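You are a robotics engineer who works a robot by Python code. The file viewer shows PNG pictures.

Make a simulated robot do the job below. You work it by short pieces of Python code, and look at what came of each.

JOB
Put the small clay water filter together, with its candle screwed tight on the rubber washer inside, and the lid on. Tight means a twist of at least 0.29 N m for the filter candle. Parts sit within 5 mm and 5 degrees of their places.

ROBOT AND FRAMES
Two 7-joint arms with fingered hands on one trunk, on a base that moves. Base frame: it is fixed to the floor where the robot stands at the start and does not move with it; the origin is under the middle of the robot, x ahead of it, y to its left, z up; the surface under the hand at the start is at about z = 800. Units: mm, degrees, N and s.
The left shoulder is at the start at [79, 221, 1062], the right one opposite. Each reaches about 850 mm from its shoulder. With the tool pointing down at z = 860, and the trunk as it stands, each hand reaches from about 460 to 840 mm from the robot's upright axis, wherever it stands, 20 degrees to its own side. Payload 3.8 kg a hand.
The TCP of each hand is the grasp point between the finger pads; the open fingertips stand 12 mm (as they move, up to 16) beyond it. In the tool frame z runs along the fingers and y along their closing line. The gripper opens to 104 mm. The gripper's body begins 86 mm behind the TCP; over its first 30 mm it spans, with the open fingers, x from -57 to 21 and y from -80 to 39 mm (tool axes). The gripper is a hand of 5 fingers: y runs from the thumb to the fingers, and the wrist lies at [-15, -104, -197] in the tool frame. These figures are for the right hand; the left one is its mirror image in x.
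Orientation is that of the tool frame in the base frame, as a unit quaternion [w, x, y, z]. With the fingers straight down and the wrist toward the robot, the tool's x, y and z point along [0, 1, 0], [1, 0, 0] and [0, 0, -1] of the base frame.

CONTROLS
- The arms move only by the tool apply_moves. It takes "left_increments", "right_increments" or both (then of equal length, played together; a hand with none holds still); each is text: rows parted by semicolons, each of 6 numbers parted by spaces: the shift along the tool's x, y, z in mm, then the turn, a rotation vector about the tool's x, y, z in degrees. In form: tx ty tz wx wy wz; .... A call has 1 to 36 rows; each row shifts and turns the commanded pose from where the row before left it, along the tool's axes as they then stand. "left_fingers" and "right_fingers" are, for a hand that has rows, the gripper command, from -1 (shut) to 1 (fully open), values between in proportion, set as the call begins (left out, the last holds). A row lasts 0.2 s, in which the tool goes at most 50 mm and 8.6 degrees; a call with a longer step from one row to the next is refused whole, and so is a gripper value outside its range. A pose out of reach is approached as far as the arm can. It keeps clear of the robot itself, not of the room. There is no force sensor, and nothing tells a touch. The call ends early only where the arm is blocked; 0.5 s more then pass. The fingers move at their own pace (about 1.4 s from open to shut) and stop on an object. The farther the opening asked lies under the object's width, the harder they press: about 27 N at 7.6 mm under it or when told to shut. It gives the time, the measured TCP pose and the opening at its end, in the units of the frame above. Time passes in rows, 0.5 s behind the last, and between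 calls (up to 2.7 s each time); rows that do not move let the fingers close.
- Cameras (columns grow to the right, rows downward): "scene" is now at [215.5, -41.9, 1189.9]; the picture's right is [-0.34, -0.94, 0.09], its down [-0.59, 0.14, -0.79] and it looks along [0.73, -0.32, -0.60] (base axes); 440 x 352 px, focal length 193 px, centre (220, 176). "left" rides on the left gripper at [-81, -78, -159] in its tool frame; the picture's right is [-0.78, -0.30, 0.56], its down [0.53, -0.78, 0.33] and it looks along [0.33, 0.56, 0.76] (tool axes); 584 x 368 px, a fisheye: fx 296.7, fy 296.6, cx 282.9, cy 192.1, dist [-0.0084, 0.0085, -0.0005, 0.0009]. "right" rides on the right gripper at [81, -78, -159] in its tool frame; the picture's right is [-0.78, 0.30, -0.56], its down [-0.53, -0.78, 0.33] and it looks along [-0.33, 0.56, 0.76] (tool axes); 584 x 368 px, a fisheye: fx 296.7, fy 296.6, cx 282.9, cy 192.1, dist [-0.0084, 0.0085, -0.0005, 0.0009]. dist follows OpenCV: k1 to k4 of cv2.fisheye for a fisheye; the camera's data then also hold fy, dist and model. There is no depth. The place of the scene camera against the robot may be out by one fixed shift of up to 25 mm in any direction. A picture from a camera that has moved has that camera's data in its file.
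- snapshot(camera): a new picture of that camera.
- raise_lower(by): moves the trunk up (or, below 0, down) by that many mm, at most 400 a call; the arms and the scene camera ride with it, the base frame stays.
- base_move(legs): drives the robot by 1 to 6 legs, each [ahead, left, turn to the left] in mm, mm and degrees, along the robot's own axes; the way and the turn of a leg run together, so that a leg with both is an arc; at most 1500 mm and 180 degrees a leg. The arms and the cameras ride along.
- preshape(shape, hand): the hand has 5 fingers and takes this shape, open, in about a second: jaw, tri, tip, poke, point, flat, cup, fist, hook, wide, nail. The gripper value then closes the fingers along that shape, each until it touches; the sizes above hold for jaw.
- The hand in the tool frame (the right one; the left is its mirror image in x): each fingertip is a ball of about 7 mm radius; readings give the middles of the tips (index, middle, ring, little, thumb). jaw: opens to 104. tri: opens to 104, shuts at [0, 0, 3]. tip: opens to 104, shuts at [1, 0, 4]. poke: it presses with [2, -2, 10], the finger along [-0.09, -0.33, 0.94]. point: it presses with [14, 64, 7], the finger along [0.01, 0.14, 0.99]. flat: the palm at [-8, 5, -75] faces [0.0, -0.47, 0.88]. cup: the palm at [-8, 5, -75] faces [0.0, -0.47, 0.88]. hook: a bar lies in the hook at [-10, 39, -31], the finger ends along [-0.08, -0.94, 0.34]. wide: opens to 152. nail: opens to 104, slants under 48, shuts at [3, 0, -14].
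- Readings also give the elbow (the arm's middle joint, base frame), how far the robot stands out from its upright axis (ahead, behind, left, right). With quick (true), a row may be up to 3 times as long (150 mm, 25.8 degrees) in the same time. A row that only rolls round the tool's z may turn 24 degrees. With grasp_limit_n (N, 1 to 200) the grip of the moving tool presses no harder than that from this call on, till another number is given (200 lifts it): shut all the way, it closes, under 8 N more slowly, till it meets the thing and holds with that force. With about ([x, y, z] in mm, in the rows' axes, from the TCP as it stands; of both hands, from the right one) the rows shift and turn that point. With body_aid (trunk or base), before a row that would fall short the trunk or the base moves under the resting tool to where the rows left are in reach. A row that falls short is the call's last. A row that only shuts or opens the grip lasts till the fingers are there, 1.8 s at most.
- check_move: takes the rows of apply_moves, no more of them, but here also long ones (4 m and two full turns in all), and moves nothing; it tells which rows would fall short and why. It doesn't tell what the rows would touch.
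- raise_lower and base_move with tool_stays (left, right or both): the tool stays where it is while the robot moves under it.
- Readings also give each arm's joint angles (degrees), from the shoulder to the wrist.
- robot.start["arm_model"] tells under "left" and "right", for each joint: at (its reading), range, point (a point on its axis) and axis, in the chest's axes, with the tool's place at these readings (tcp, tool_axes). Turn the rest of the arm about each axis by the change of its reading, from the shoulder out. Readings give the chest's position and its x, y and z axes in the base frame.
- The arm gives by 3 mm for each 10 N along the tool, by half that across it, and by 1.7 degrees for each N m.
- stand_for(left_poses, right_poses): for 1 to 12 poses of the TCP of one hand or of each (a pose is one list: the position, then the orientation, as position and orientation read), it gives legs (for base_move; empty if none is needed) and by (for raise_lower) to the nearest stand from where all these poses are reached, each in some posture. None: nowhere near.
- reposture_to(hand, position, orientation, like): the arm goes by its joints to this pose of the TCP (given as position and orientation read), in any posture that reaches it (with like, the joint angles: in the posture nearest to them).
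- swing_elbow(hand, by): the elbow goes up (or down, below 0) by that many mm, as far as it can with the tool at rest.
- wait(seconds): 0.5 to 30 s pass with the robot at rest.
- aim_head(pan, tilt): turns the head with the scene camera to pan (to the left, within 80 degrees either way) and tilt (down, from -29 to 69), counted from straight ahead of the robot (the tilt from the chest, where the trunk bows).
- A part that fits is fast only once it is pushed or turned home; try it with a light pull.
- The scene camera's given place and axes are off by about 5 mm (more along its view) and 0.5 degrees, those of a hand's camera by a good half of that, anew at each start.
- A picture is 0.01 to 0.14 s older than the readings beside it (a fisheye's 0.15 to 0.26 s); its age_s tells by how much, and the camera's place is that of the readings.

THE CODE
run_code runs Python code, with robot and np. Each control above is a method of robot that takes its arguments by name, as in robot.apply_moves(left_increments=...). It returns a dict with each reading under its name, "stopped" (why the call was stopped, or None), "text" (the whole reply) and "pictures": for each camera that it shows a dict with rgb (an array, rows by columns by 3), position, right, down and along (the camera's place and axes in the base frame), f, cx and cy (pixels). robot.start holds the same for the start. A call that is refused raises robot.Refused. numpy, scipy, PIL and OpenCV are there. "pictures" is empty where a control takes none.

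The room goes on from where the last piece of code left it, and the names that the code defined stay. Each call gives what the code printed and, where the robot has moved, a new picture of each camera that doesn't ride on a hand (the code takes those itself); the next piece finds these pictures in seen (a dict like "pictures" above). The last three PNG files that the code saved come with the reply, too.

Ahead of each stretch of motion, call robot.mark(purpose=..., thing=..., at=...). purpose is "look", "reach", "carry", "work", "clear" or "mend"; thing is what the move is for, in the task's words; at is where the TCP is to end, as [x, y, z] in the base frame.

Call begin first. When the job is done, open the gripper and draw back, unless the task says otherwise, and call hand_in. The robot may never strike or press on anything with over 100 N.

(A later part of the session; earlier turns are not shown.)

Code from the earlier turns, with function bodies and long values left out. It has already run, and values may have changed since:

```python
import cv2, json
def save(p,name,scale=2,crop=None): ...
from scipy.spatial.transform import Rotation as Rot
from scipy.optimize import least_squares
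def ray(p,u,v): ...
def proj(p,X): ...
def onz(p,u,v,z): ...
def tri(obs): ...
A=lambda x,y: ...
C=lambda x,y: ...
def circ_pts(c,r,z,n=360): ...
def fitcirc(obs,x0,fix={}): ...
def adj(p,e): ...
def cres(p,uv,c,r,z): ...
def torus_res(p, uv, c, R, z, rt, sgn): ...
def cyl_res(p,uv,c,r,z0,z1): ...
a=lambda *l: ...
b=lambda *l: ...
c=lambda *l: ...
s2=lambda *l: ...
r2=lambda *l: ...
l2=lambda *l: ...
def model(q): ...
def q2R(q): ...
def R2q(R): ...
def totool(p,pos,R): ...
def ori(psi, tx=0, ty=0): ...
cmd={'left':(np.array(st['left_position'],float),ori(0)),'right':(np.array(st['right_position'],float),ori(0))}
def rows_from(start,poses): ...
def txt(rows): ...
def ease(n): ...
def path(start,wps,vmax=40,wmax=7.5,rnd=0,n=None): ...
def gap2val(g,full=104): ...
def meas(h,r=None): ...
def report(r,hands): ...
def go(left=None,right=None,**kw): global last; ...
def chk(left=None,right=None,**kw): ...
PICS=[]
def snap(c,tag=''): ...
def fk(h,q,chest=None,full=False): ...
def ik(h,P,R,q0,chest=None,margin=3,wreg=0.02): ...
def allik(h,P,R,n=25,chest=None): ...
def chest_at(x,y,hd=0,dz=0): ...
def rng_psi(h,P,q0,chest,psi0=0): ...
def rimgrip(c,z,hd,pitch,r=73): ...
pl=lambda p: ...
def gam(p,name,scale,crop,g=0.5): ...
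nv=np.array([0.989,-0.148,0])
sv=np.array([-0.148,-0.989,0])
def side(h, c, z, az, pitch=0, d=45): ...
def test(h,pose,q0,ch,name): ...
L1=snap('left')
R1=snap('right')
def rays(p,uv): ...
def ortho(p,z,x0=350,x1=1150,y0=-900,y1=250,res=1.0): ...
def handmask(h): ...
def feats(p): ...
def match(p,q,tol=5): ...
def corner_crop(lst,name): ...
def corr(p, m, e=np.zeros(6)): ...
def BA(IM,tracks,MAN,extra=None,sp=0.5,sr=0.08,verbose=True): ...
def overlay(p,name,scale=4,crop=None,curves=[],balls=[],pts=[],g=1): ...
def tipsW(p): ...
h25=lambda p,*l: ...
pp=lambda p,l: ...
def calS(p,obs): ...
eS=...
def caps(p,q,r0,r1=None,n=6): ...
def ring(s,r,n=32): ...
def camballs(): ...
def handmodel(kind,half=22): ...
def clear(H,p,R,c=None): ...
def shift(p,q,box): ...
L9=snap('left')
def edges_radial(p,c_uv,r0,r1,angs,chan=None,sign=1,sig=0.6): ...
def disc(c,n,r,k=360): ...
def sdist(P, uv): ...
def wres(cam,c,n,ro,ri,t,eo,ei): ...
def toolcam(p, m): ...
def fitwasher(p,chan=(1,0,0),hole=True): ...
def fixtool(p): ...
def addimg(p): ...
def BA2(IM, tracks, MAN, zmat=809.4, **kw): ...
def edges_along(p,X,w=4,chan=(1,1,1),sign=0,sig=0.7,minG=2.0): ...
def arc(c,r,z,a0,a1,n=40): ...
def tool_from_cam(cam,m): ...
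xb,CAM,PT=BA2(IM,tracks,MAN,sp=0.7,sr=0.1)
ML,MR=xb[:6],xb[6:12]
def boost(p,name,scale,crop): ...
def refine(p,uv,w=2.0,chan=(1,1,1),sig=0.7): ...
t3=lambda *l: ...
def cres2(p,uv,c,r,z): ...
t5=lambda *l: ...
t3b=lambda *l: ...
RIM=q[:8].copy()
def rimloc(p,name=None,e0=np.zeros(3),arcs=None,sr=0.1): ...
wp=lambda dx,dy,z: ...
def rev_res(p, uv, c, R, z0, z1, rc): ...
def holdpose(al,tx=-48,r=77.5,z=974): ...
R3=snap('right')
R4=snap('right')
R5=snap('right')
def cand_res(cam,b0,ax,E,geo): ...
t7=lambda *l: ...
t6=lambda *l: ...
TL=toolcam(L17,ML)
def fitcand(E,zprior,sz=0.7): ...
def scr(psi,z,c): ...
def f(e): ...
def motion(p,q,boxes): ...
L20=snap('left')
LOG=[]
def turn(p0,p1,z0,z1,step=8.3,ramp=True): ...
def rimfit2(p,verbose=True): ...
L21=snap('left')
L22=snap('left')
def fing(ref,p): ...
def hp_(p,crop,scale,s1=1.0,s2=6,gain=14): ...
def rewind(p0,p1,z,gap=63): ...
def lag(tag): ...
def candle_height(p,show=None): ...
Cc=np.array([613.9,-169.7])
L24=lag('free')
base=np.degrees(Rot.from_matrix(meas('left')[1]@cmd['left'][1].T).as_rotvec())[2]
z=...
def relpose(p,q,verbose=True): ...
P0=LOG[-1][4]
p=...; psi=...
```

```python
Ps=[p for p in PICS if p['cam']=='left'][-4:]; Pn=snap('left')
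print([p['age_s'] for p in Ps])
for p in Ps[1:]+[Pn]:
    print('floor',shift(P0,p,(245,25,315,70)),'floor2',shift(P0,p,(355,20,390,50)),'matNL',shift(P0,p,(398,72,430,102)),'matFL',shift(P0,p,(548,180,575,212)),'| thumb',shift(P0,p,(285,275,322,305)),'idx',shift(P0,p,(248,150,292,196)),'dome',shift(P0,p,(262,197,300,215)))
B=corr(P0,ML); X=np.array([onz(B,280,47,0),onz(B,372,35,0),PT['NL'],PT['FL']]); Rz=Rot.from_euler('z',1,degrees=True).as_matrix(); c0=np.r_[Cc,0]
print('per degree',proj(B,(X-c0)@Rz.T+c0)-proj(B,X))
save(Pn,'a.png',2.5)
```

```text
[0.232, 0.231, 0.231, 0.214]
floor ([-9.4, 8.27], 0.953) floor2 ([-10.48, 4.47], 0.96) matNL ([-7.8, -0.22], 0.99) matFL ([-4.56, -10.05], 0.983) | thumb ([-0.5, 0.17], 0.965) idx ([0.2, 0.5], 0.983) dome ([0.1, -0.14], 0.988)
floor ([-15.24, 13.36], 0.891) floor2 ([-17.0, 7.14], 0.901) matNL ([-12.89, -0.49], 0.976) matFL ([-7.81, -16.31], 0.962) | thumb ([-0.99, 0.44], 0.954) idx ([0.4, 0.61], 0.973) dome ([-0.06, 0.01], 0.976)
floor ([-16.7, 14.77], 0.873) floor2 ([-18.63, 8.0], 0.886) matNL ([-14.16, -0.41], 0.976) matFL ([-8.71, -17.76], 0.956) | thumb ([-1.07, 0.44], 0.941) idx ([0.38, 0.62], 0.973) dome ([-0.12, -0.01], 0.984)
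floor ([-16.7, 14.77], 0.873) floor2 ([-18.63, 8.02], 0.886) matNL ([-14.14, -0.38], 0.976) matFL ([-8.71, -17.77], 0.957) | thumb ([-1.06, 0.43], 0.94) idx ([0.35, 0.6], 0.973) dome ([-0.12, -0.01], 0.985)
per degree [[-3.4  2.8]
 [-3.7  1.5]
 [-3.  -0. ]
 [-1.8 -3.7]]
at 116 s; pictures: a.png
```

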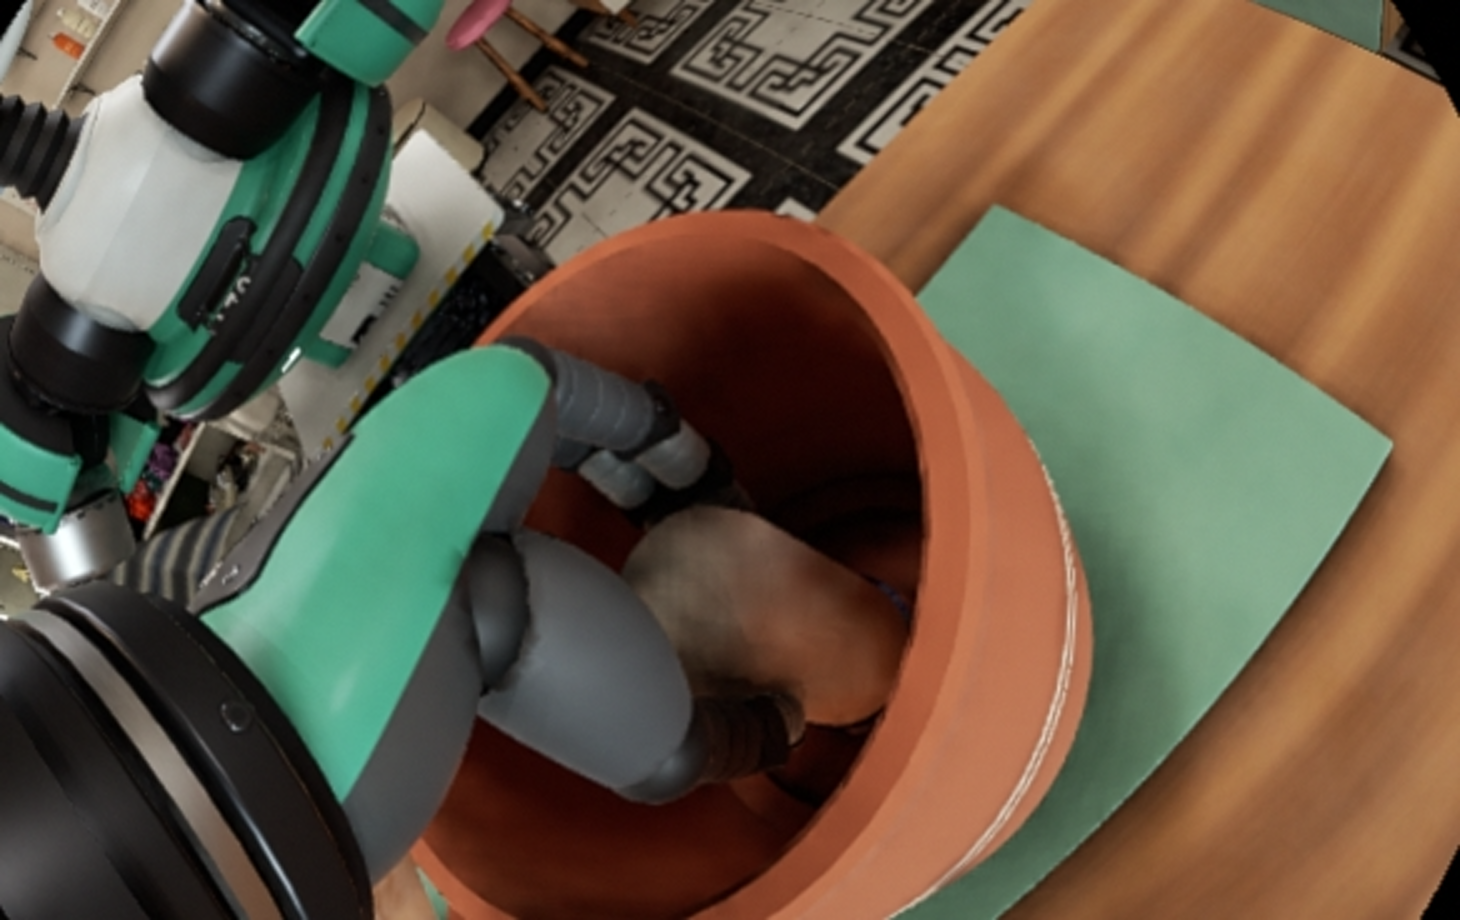

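```python
r=go(left=[cmd['left']]*2,left_fingers=gap2val(63))
r=robot.wait(seconds=0.5); last=r; report(r,['left'])
Po=snap('left')
for a_,b_ in ((Pn,Po),):
    print('floor',shift(a_,b_,(235,35,300,80)),'floor2',shift(a_,b_,(340,25,375,55)),'matNL',shift(a_,b_,(384,72,416,102)),'matFL',shift(a_,b_,(540,162,567,194)),'rim',shift(a_,b_,(300,78,350,125)),'dome',shift(a_,b_,(270,199,305,215)))
save(Po,'a.png',2.5)
```

```text
t 117.4 stopped None chest [96.1, -243.9, 1068.8] base [53.5, -237.7, -8.5]
left [ 610.3 -169.8  910.8] err [-1.4 -0.2  2.6] rot err(base) [0.1, 0.06, -0.17] gap 64.9 
  tips [[-9.1, 38.2, 4.0], [7.8, 39.4, 4.2], [24.1, -5.6, -55.5], [37.0, -8.2, -63.2], [1.0, -40.2, 3.1]] 
  q [125.1, 15.2, -121.6, 58.5, 133.9, -115.2, -158.5] elbow [449.2, -23.5, 1148.4]
t 117.9 stopped None chest [96.1, -243.9, 1068.7] base [53.5, -237.7, -8.5]
left [ 610.4 -169.8  910.8] err [-1.3 -0.2  2.6] rot err(base) [0.1, 0.06, -0.17] gap 64.9 
  tips [[-9.1, 38.2, 4.0], [7.8, 39.4, 4.2], [25.2, -6.9, -55.8], [36.0, -7.7, -61.9], [1.0, -40.2, 3.1]] 
  q [125.1, 15.2, -121.6, 58.5, 133.9, -115.2, -158.5] elbow [449.2, -23.5, 1148.4]
floor ([-3.29, 3.11], 0.989) floor2 ([-3.69, 1.75], 0.993) matNL ([-2.17, 0.14], 0.996) matFL ([-1.1, -3.03], 0.994) rim ([-1.8, 0.74], 0.903) dome ([-0.49, 0.47], 0.963)
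at 118 s; pictures: scene, a.png
```

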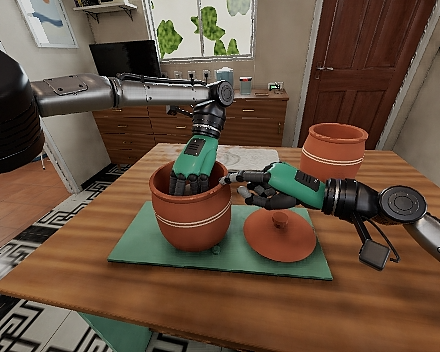

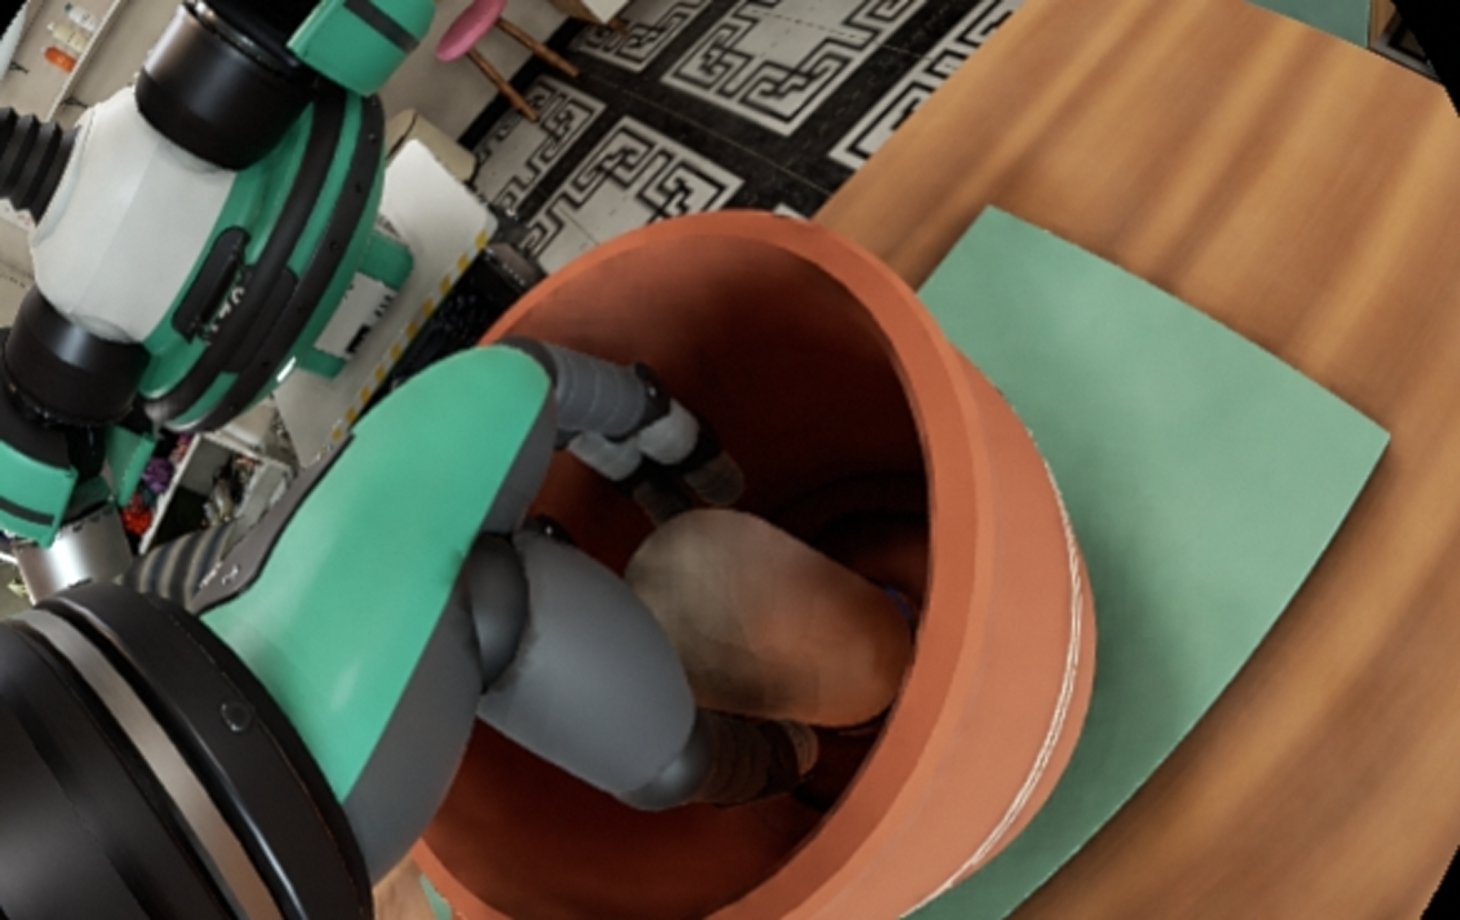

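```python
def truelag(ref,p,maskfn=None):
    # ref: unloaded picture. Returns p's true pose minus its read pose, from fixed features.
    B=corr(ref,ML); B2=corr(p,ML); g=lambda z:cv2.GaussianBlur(cv2.cvtColor(z['rgb'],cv2.COLOR_RGB2GRAY),(0,0),0.6)
    m=handmask('left').copy()
    if maskfn: maskfn(m)
    pts=cv2.goodFeaturesToTrack(g(ref),300,0.004,6,mask=m).reshape(-1,2); X=[];P=[]
    for u,v in pts:
        d=ray(B,u+.5,v+.5); Xt=onz(B,u+.5,v+.5,805)
        if d[2]<-0.2:
            Xr=onz(B,u+.5,v+.5,974); Xb=onz(B,u+.5,v+.5,890)
            if min(np.hypot(*(Xr[:2]-RIM[:2])),np.hypot(*(Xb[:2]-RIM[:2])))<98: continue
        if d[2]<-0.2 and 430<Xt@nv<1170 and -280<Xt@sv<750: X.append(Xt)
        elif d[2]<-0.45: X.append(onz(B,u+.5,v+.5,0))
        else: X.append(B['position']+d*2000)
        P.append((u,v))
    X=np.array(X); P=np.array(P,'f4'); guess=(proj(B2,X)-.5).astype('f4')
    p2,ok,err=cv2.calcOpticalFlowPyrLK(g(ref),g(p),P,guess.copy(),winSize=(15,15),maxLevel=2,flags=cv2.OPTFLOW_USE_INITIAL_FLOW); ok=(ok.ravel()>0)
    X=X[ok]; uv=p2[ok]+.5; f=lambda e:np.r_[(proj(adj(B2,e),X)-uv).ravel()/0.3,e[:3]/4.0]
    s=least_squares(f,np.zeros(6),loss='soft_l1'); s=least_squares(f,s.x,loss='cauchy')
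    pa,Ra=tool_from_cam(B2,ML); pb,Rb=tool_from_cam(adj(B2,s.x),ML); pr,Rr=tool_from_cam(B,ML)
    print('  lag about z %.2f deg (%.2f Nm)'%(s.x[5],s.x[5]/1.7),'tilt',s.x[3:5].round(2).tolist(),'TCP true - ref',(pb-pr).round(1),'n',len(X),'med',(np.median(np.abs(s.fun))*.3).round(2))
def mk(m):
    m[:, :215]=0; m[70:,:240]=0
for nm,p in [('stroke1 298',LOG[3][4]),('stroke2 468',LOG[7][4]),('stroke3 731',LOG[12][4]),('stroke4 1016',P0),('+1',Ps[1]),('+2',Ps[2]),('+3.5 rest',Pn)]:
    print(nm,end=''); truelag(Po,p,mk)
def mk2(m): m[:110,330:520]=0
for nm,p in [('120',LOG[0][4]),('298 gripped',L22),('578',LOG[9][4]),('851',LOG[14][4])]:
    print(nm,end=''); truelag(L21,p,mk2)
def mk3(m): m[:,:30]=0
print('0',end=''); truelag(L24,L20,mk3)
```

```text
stroke1 298  lag about z 1.55 deg (0.91 Nm) tilt [-0.01, -0.05] TCP true - ref [1.  3.6 0.4] n 186 med 0.12
stroke2 468  lag about z 0.47 deg (0.27 Nm) tilt [0.17, -0.04] TCP true - ref [ 1.5  2.  -2.1] n 184 med 0.08
stroke3 731  lag about z 1.46 deg (0.86 Nm) tilt [-0.08, -0.03] TCP true - ref [ 0.4 -3.4  0.3] n 174 med 0.16
stroke4 1016  lag about z 2.86 deg (1.68 Nm) tilt [0.14, -0.18] TCP true - ref [ 1.4 -4.1  3. ] n 154 med 0.58
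+1  lag about z 0.89 deg (0.52 Nm) tilt [0.07, -0.16] TCP true - ref [ 1.2 -2.5  2.4] n 163 med 0.23
+2  lag about z 0.10 deg (0.06 Nm) tilt [-0.21, -0.07] TCP true - ref [ 1.1  1.4 -3.6] n 178 med 0.19
+3.5 rest  lag about z 0.90 deg (0.53 Nm) tilt [-0.1, -0.02] TCP true - ref [ 1.1 -1.4  1.5] n 185 med 0.16
120  lag about z 1.37 deg (0.81 Nm) tilt [0.06, -0.13] TCP true - ref [-0.6  0.5  1. ] n 203 med 0.53
298 gripped  lag about z 0.74 deg (0.43 Nm) tilt [-0.22, -0.13] TCP true - ref [-1.2 -0.4  0.5] n 241 med 0.17
578  lag about z 0.99 deg (0.58 Nm) tilt [-0.02, -0.15] TCP true - ref [0.7 0.5 1.7] n 184 med 1.98
851  lag about z 0.88 deg (0.52 Nm) tilt [-0.1, -0.0] TCP true - ref [-1.2 -1.8  0.1] n 241 med 0.34
0  lag about z 0.30 deg (0.18 Nm) tilt [0.97, -0.07] TCP true - ref [ -2.   -6.9 -23.6] n 194 med 0.93
at 118 s; pictures: none, as the robot has not moved
```

```python
r=robot.snapshot(camera='right'); print(r.keys(), r.get('clock'))
r=robot.snapshot(camera='right'); print(r.get('clock'))
Rn=snap('right')
for nm,p in (('R3',R3),('R4',R4),('R5',R5),('now',Rn)):
    print(nm,'far',shift(R3,p,(105,105,150,145)),shift(R3,p,(470,160,540,215)),shift(R3,p,(20,20,100,90)),'peg',shift(R3,p,(138,280,168,305)),'read rot',np.degrees(Rot.from_matrix(fixtool(p)[1]@fixtool(R3)[1].T).as_rotvec()).round(2).tolist(),np.degrees(Rot.from_matrix(p['tool'][1]@R3['tool'][1].T).as_rotvec()).round(2).tolist(),p['tool'][0])
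Po2=snap('left'); print(shift(Po,Po2,(235,35,300,80)))
```

```text
dict_keys(['stopped', 'text', 'taken', 'pictures']) None
None
R3 far ([0.0, 0.0], 1.0) ([0.0, 0.0], 1.0) ([0.0, 0.0], 1.0) peg ([0.0, 0.0], 1.0) read rot [0.0, 0.0, 0.0] [0.0, 0.0, 0.0] [ 573.5 -285.3  931.9]
R4 far ([0.02, 0.4], 0.967) ([-0.19, 0.33], 0.994) ([-0.04, 0.33], 0.994) peg ([0.93, -1.17], 0.978) read rot [0.22, -0.12, 0.01] [0.11, 0.03, 0.16] [ 576.  -285.2  931.7]
R5 far ([-0.8, 1.7], 0.947) ([-0.7, 0.53], 0.988) ([-0.99, 1.8], 0.992) peg ([0.76, 0.64], 0.989) read rot [0.47, -0.11, 0.04] [0.5, -0.11, -0.01] [ 575.6 -284.   930.4]
now far ([-0.75, 2.31], 0.95) ([-0.81, 0.62], 0.982) ([-1.16, 2.37], 0.991) peg ([0.75, 1.5], 0.959) read rot [0.65, -0.12, -0.08] [0.59, -0.18, 0.11] [ 575.8 -283.6  930.5]
([0.0, 0.0], 1.0)
at 118 s; pictures: none, as the robot has not moved
```

```python
cmd['left']=(cmd['left'][0]+[0,0,1.8],cmd['left'][1])
r=rewind(-203.5,55,909.5)
L25=lag('free')
r=go(left=[scr(55,909.5,Cc)]*4,left_fingers=-1,grasp_limit_n=21)
base=np.degrees(Rot.from_matrix(meas('left')[1]@cmd['left'][1].T).as_rotvec())[2]
psi=55; z=909.5
for nxt,zn in [(0,908),(-55,907.7),(-105,907.4),(-155,907.1)]:
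    p=turn(psi,nxt,z,zn); psi,z=nxt,zn; print('   ',fing(L20,p))
    if np.mean(LOG[-1][3])>base+0.5: break
gam(p,'a.png',2.5,None,0.8)
```

```text
t 122.6 stopped None chest [96.2, -242.8, 1068.8] base [53.5, -237.7, -8.5]
left [ 614.9 -167.3  910.8] err [0.5 0.3 1.3] rot err(base) [0.4, 0.12, -0.17] gap 65.0 
  tips [[-9.1, 38.2, 4.0], [7.8, 39.4, 4.2], [25.2, -6.9, -55.8], [36.0, -7.7, -61.9], [-0.3, -40.2, 2.6]] 
  q [138.0, 27.3, -121.0, 102.5, 88.0, -95.4, 129.3] elbow [412.5, 43.9, 1200.7]
free cam err [-1.7  0.2  1.6] [0.49, -0.01, -0.18]
t 124.8 stopped None chest [96.3, -242.9, 1068.8] base [53.5, -237.7, -8.5]
left [ 615.1 -167.4  910.6] err [0.7 0.2 1.1] rot err(base) [0.47, -0.03, -0.17] gap 38.7 
  tips [[-8.3, 26.1, 4.1], [9.5, 26.3, 4.0], [23.8, -7.3, -63.2], [36.6, -7.0, -68.2], [-0.2, -32.5, 2.2]] 
  q [138.0, 27.2, -121.0, 102.5, 87.9, -95.4, 129.3] elbow [412.5, 43.9, 1200.7]
t 127.0 stopped None chest [96.2, -242.8, 1069.3] base [53.5, -237.7, -8.5]
left [ 616.2 -169.9  909.6] err [ 0.3 -1.   1.6] rot err(base) [0.49, -0.32, -0.65] gap 38.1 
  tips [[-8.3, 26.1, 4.1], [9.5, 26.3, 4.0], [25.0, -4.0, -64.8], [37.0, -6.3, -69.7], [-0.2, -32.5, 2.2]] 
  q [141.2, 47.4, -122.4, 118.7, 71.7, -67.0, 82.3] elbow [377.7, 138.8, 1178.7]
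psi 0 z 910.2 909.6 cam err [-0.3 -0.9  2.2] yaw lag [-0.64, -0.65] | right err [-0.3 -1.3  2.5]
    {'thumbIP': ([-1.29, 0.65], 0.957), 'idxDIP': ([-0.09, 1.58], 0.923), 'idxPIP': ([-7.06, -3.82], 0.669)}
t 129.2 stopped None chest [95.5, -242.7, 1072.8] base [53.5, -237.7, -8.5]
left [ 617.7 -170.4  909.6] err [2.  0.5 1.9] rot err(base) [0.07, 0.14, 0.53] gap 38.3 
  tips [[-8.4, 26.0, 3.4], [9.4, 23.9, 3.5], [25.0, -4.0, -64.8], [37.0, -6.3, -69.7], [-5.4, -32.1, 3.7]] 
  q [131.8, 58.2, -115.4, 109.1, 102.3, -47.4, 1.5] elbow [361.6, 176.9, 1133.8]
psi -55 z 909.6 909.6 cam err [2.3 0.5 1.9] yaw lag [0.46, 0.53] | right err [-0.5 -1.2  2.6]
    {'thumbIP': ([4.64, -2.15], 0.804), 'idxDIP': ([-1.98, 1.97], 0.889), 'idxPIP': ([-6.05, 3.75], 0.308)}
at 129 s; pictures: scene, a.png
```

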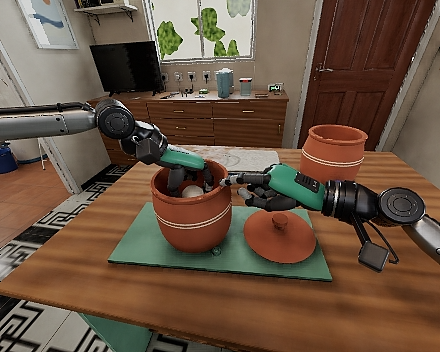

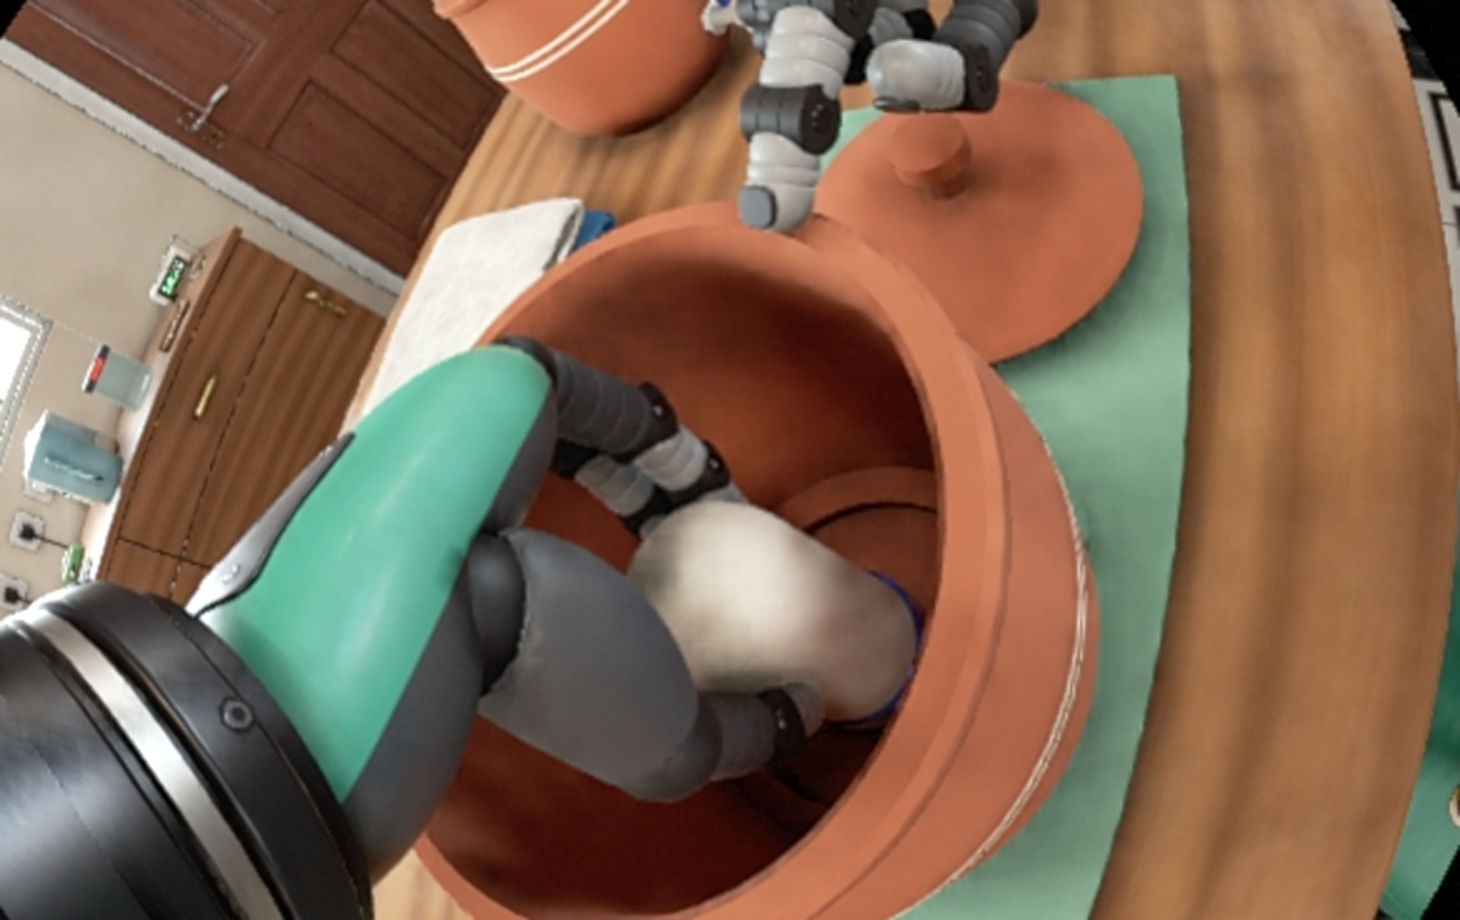

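```python
r=robot.wait(seconds=0.5); last=r; report(r,['left','right']); Pa=lag('loaded')
robot.mark(purpose='clear',thing='filter candle',at=[614,-170,1005])
r=go(left=[cmd['left']]*2,left_fingers=gap2val(63))
r=robot.wait(seconds=0.5); last=r; report(r,['left','right']); Pb=lag('released')
Bq=dict(Pa); Bq2=dict(Pb)
for k in('position','right','down','along'): Bq[k]=Pb[k]
Bq['tool']=Pb['tool']
truelag(Pb,Bq,lambda m:m.__setitem__((slice(0,100),slice(285,430)),0))
gam(Pb,'a.png',2.5,None,0.8)
```

```text
t 129.7 stopped None chest [95.4, -242.8, 1072.8] base [53.5, -237.7, -8.5]
left [ 617.5 -170.7  909.5] err [1.8 0.2 1.8] rot err(base) [-0.07, 0.22, 0.64] gap 38.2 
  tips [[-8.4, 26.0, 3.4], [9.8, 24.6, 4.5], [25.0, -4.0, -64.8], [37.0, -6.3, -69.7], [-3.7, -32.6, 3.0]] 
  q [131.8, 58.2, -115.4, 109.2, 102.2, -47.3, 1.7] elbow [361.6, 176.9, 1133.8]
right [ 575.6 -283.8  930.7] err [-0.6 -1.2  2.5] rot err(base) [0.49, -0.08, 0.22] gap 0.0 
  tips [[14.2, 61.8, -0.2], [-10.4, -7.7, -57.1], [-24.3, -10.0, -63.6], [-37.3, -9.5, -67.4], [18.3, 30.9, -27.6]] 
  q [50.8, 39.1, -39.2, 110.0, 105.7, -36.8, -46.4] elbow [236.4, -659.6, 885.0]
loaded cam err [2.1 0.2 1.7] [-0.08, 0.13, 0.55]
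t 131.4 stopped None chest [95.3, -242.9, 1072.8] base [53.5, -237.7, -8.5]
left [ 616.7 -170.2  908.9] err [1.  0.7 1.2] rot err(base) [0.12, 0.4, -0.31] gap 64.9 
  tips [[-9.9, 39.1, 4.2], [8.9, 39.5, 4.0], [24.0, -7.4, -56.4], [36.7, -7.9, -63.1], [-0.2, -40.0, 3.6]] 
  q [131.6, 58.2, -115.2, 109.2, 102.8, -47.6, 0.6] elbow [362.9, 176.7, 1132.2]
t 131.9 stopped None chest [95.2, -242.9, 1072.8] base [53.5, -237.7, -8.5]
left [ 616.7 -170.2  909. ] err [1.  0.7 1.3] rot err(base) [0.12, 0.4, -0.31] gap 64.9 
  tips [[-9.9, 39.1, 4.2], [8.9, 39.5, 4.0], [24.7, -8.0, -55.3], [35.7, -7.7, -62.3], [-0.2, -40.0, 3.6]] 
  q [131.6, 58.2, -115.2, 109.2, 102.8, -47.6, 0.6] elbow [362.9, 176.7, 1132.2]
right [ 575.6 -283.7  930.8] err [-0.6 -1.1  2.6] rot err(base) [0.59, -0.1, 0.23] gap 0.0 
  tips [[14.7, 62.4, -0.4], [-10.4, -7.7, -57.1], [-24.3, -10.0, -63.6], [-37.3, -9.5, -67.4], [18.3, 30.9, -27.6]] 
  q [50.9, 39.1, -39.3, 110.0, 105.5, -36.7, -46.2] elbow [234.8, -657.4, 885.7]
released cam err [ 0.9 -0.5  1.2] [0.15, 0.28, -0.23]
  lag about z 0.85 deg (0.50 Nm) tilt [-0.24, -0.16] TCP true - ref [ 2.6 -1.1 -0.3] n 215 med 0.39
at 132 s; pictures: scene, a.png
```

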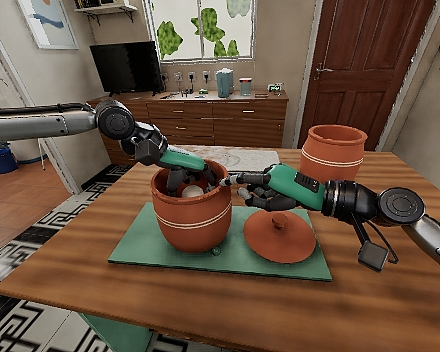

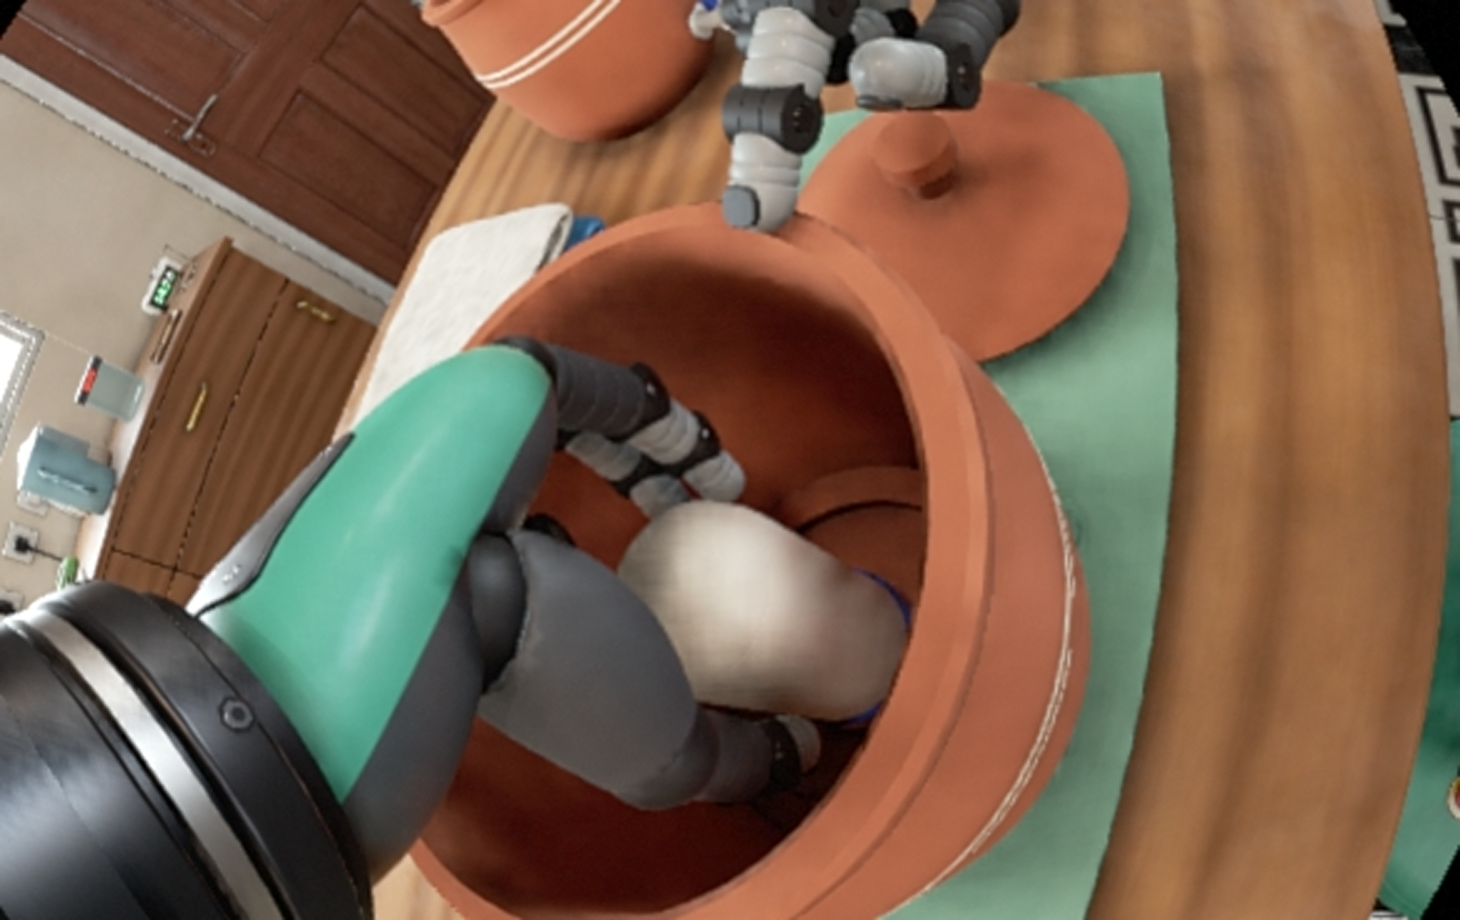

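```python
for nm,uv in [('PIP',(655,405)),('DIP',(712,463)),('MCP',(520,370))]:
    d=ray(TL,uv[0]/2.5,uv[1]/2.5); print(nm,TL['position']+d*(-13-TL['position'][0])/d[0])
CL1,CR1=CAM[1],CAM[5]
save(L1,'a.png',8,(365,10,495,160)); save(R1,'b.png',8,(175,0,300,105)); save(L9,'c.png',8,(125,0,265,100))
```

```text
PIP [-13.   48.8 -27.2]
DIP [-13.   38.2  -5.7]
MCP [-13.   29.  -80.2]
at 132 s; pictures: a.png, b.png, c.png
```

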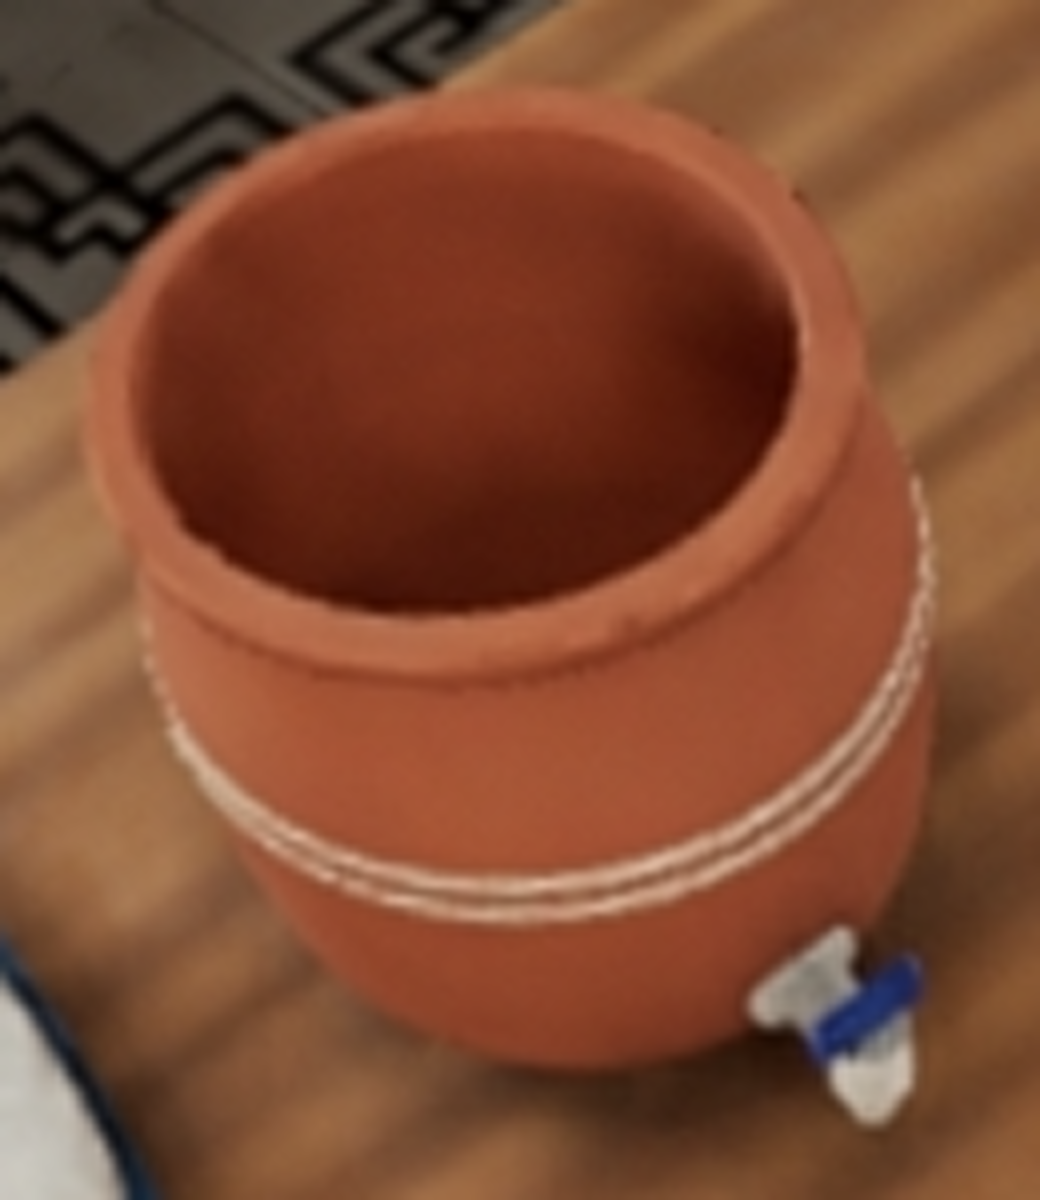

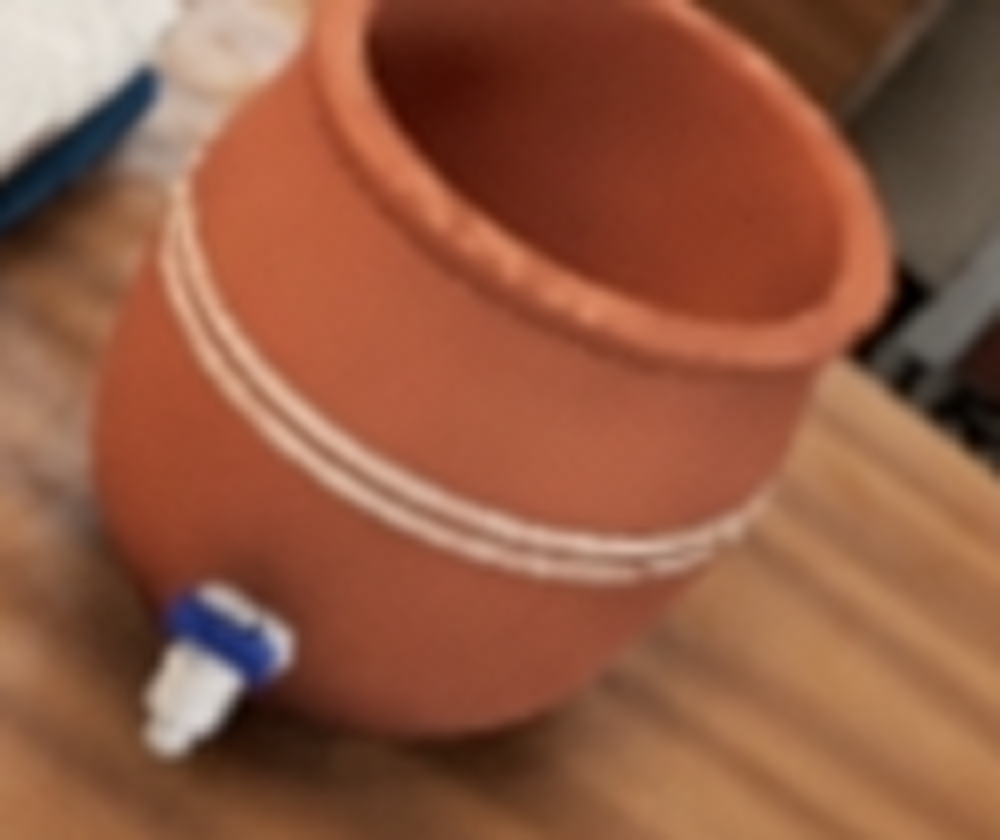

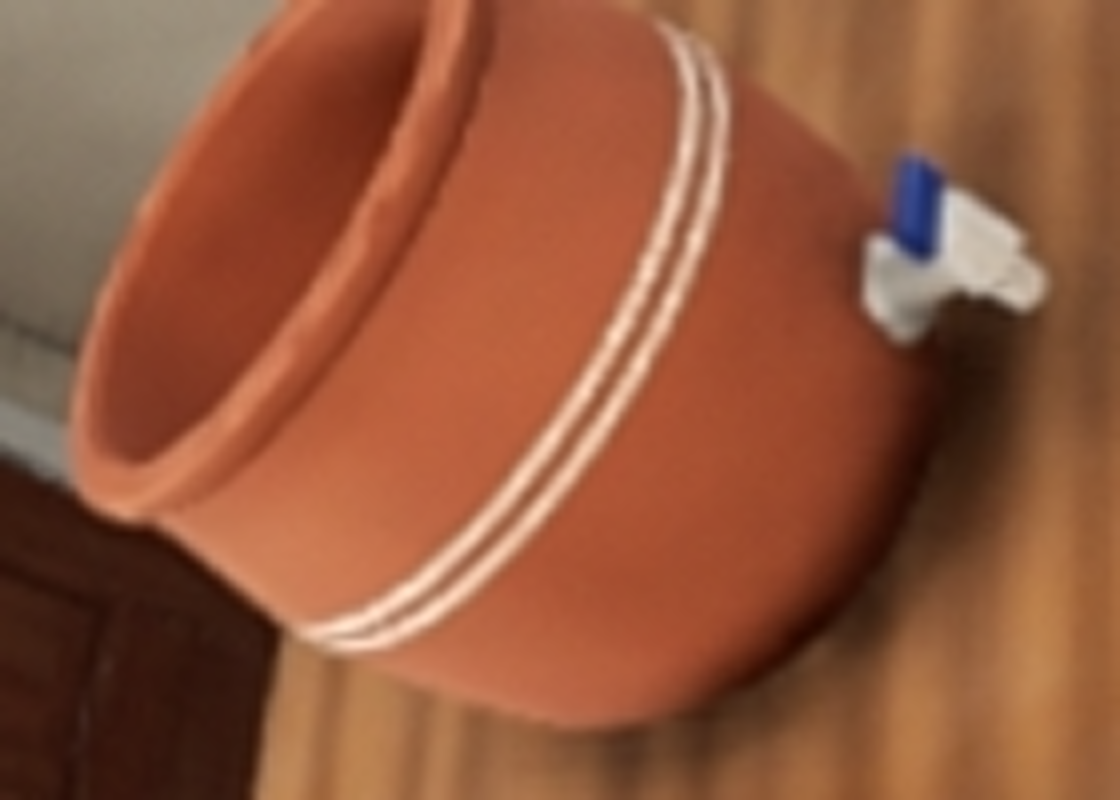

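```python
import inspect
pS=snap('scene'); pL=snap('left'); pR=snap('right')
save(pS,'s.png',3); save(pL,'l.png',2); save(pR,'r.png',2)
print(len(PICS),[ (i,p.get('cam'),p.get('tag')) for i,p in enumerate(PICS)])
```

```text
73 [(0, 'scene', ''), (1, 'scene', ''), (2, 'left', ''), (3, 'right', ''), (4, 'left', ''), (5, 'left', ''), (6, 'scene', ''), (7, 'left', ''), (8, 'left', ''), (9, 'left', ''), (10, 'left', ''), (11, 'left', ''), (12, 'left', ''), (13, 'scene', ''), (14, 'left', ''), (15, 'scene', ''), (16, 'left', ''), (17, 'left', ''), (18, 'scene', ''), (19, 'left', ''), (20, 'left', ''), (21, 'right', ''), (22, 'left', ''), (23, 'right', ''), (24, 'scene', ''), (25, 'left', ''), (26, 'right', ''), (27, 'left', ''), (28, 'right', ''), (29, 'left', ''), (30, 'left', ''), (31, 'left', ''), (32, 'left', ''), (33, 'left', ''), (34, 'left', ''), (35, 'left', ''), (36, 'left', ''), (37, 'left', ''), (38, 'left', ''), (39, 'left', ''), (40, 'left', ''), (41, 'left', ''), (42, 'right', ''), (43, 'left', ''), (44, 'right', ''), (45, 'left', ''), (46, 'left', ''), (47, 'left', ''), (48, 'left', ''), (49, 'left', ''), (50, 'left', ''), (51, 'right', ''), (52, 'left', ''), (53, 'left', ''), (54, 'left', ''), (55, 'left', ''), (56, 'left', ''), (57, 'left', ''), (58, 'left', ''), (59, 'left', ''), (60, 'left', ''), (61, 'left', ''), (62, 'left', ''), (63, 'right', ''), (64, 'left', ''), (65, 'left', ''), (66, 'left', ''), (67, 'left', ''), (68, 'left', ''), (69, 'left', ''), (70, 'scene', ''), (71, 'left', ''), (72, 'right', '')]
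at 132 s; pictures: s.png, l.png, r.png
```

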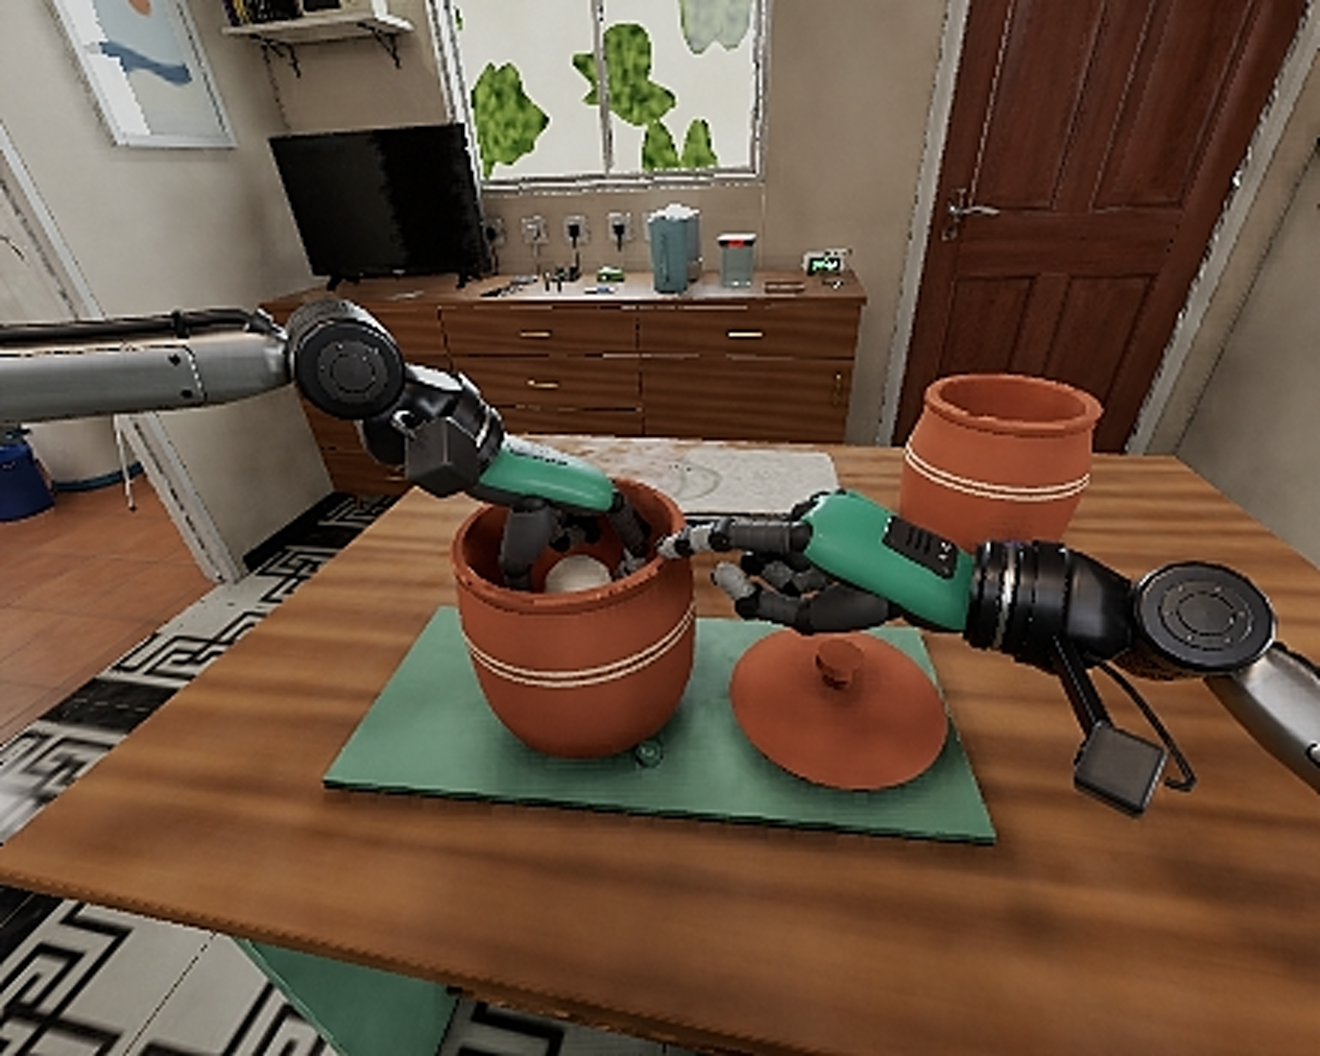

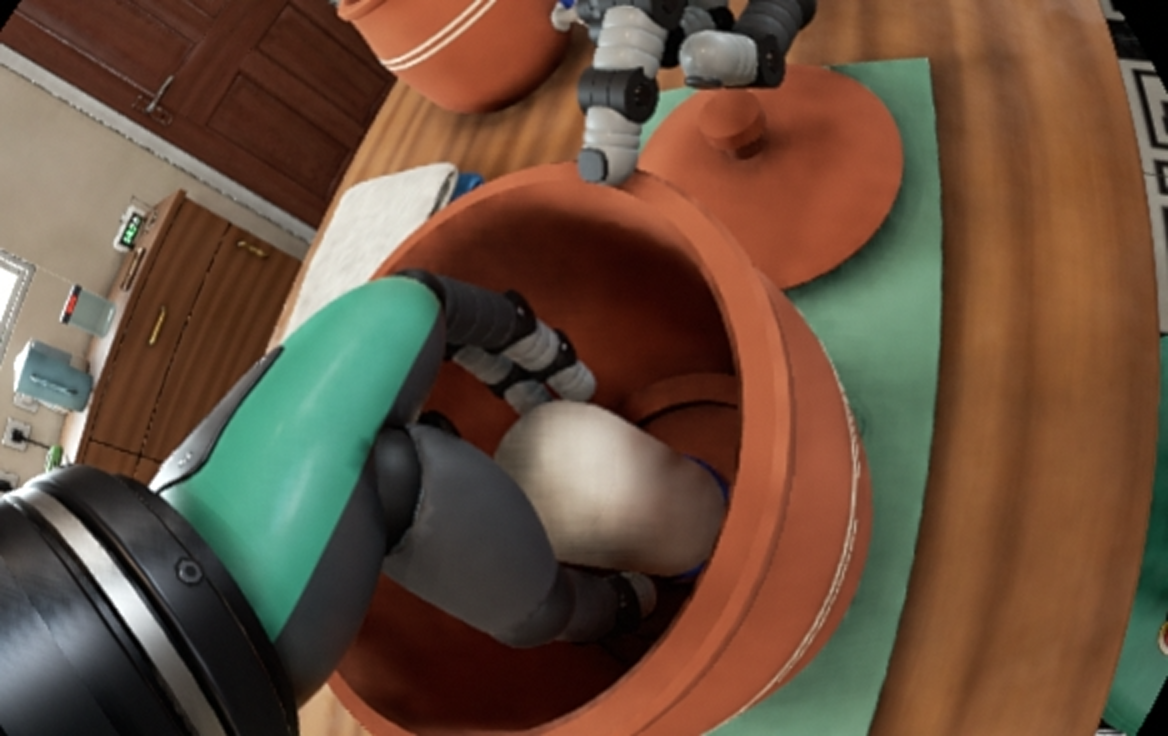

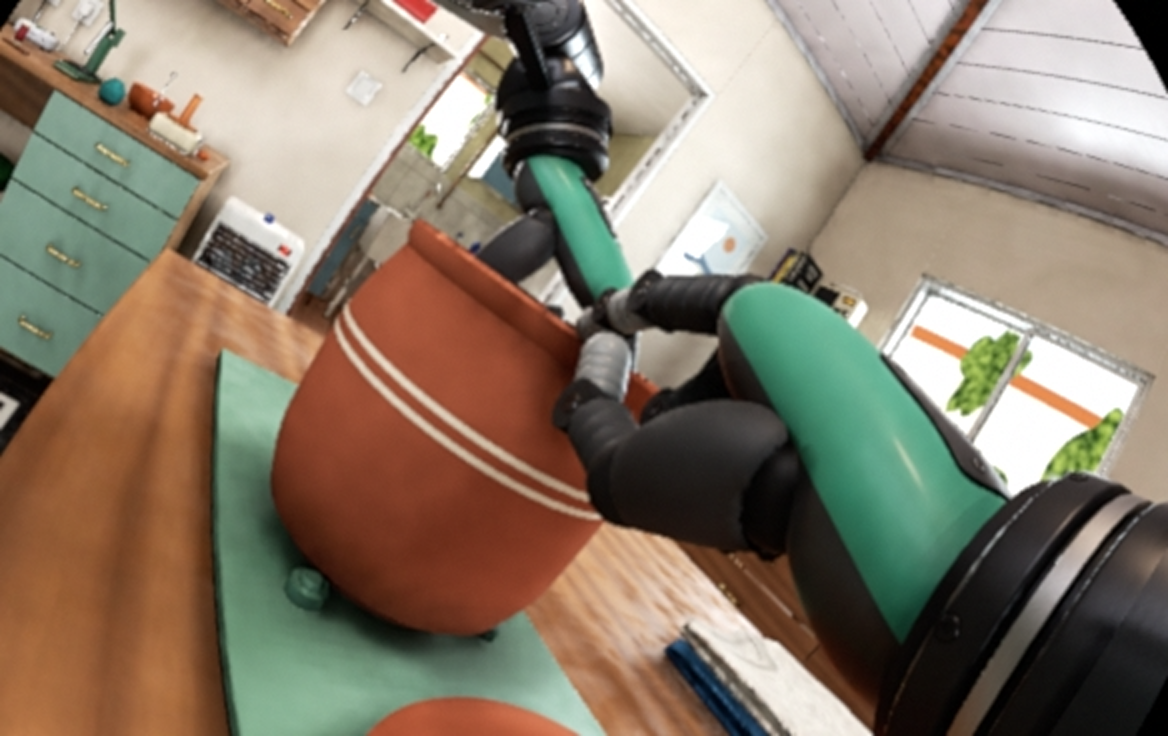

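```python
def uv(o,s,L): return [(o[0]+(u+.5)/s,o[1]+(v+.5)/s) for u,v in L]
inner=[(CAM[1],*w) for w in uv((365,10),8,[(150,460),(230,560),(330,605),(430,615),(560,597),(690,535),(770,440),(800,340)])]+\
      [(CAM[5],*w) for w in uv((175,0),8,[(367,50),(410,150),(500,235),(620,297),(750,325),(830,295)])]+\
      [(CAM[6],*w) for w in uv((125,0),8,[(428,10),(400,130),(330,260),(240,380),(140,462)])]
outer=[(CAM[1],*w) for w in uv((365,10),8,[(87,420),(130,272),(260,155),(400,100),(520,86),(680,112),(800,205),(862,350)])]+\
      [(CAM[5],*w) for w in uv((175,0),8,[(700,5),(790,90),(870,195),(893,270)])]+\
      [(CAM[6],*w) for w in uv((125,0),8,[(290,5),(200,110),(120,250),(75,390),(72,460)])]
print(fitcirc(inner,[870,-588,970,72]))
print(fitcirc(outer,[870,-588,970,80]))
print([c['position'] for c in CAM])
```

```text
(array([ 852.7, -578.1,  970. ,   65.9]), 0.54)
(array([ 854.4, -579.2,  968.8,   77.6]), 0.57)
[array([ 529.4,  -71. , 1304.6]), array([ 568.9, -387.5, 1302.8]), array([ 591.8,   29.2, 1190.7]), array([ 595.4,   27.8, 1052.3]), array([ 327.7, -279.7, 1267.1]), array([ 339.2, -563.9, 1268.3]), array([ 505.5, -151.7, 1158.1]), array([596.6,  24.4, 972.4]), array([ 507.9, -155.9, 1012.2])]
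at 132 s; pictures: none, as the robot has not moved
```

```python
pRc=corr(pR,MR); pSc=adj(pS,eS)
c=RIM[:2]
overlay(pRc,'a.png',6,(120,200,320,340),curves=[circ_pts(c,60,810,60),circ_pts(c,75,835,60)],g=0.55)
gam(pR,'b.png',6,(120,200,320,340),0.5)
overlay(pSc,'c.png',9,(285,110,385,190),curves=[circ_pts((853.5,-578.7),66,970,50),circ_pts((853.5,-578.7),77.6,969,50)],g=0.8)
```

```text
at 132 s; pictures: a.png, b.png, c.png
```

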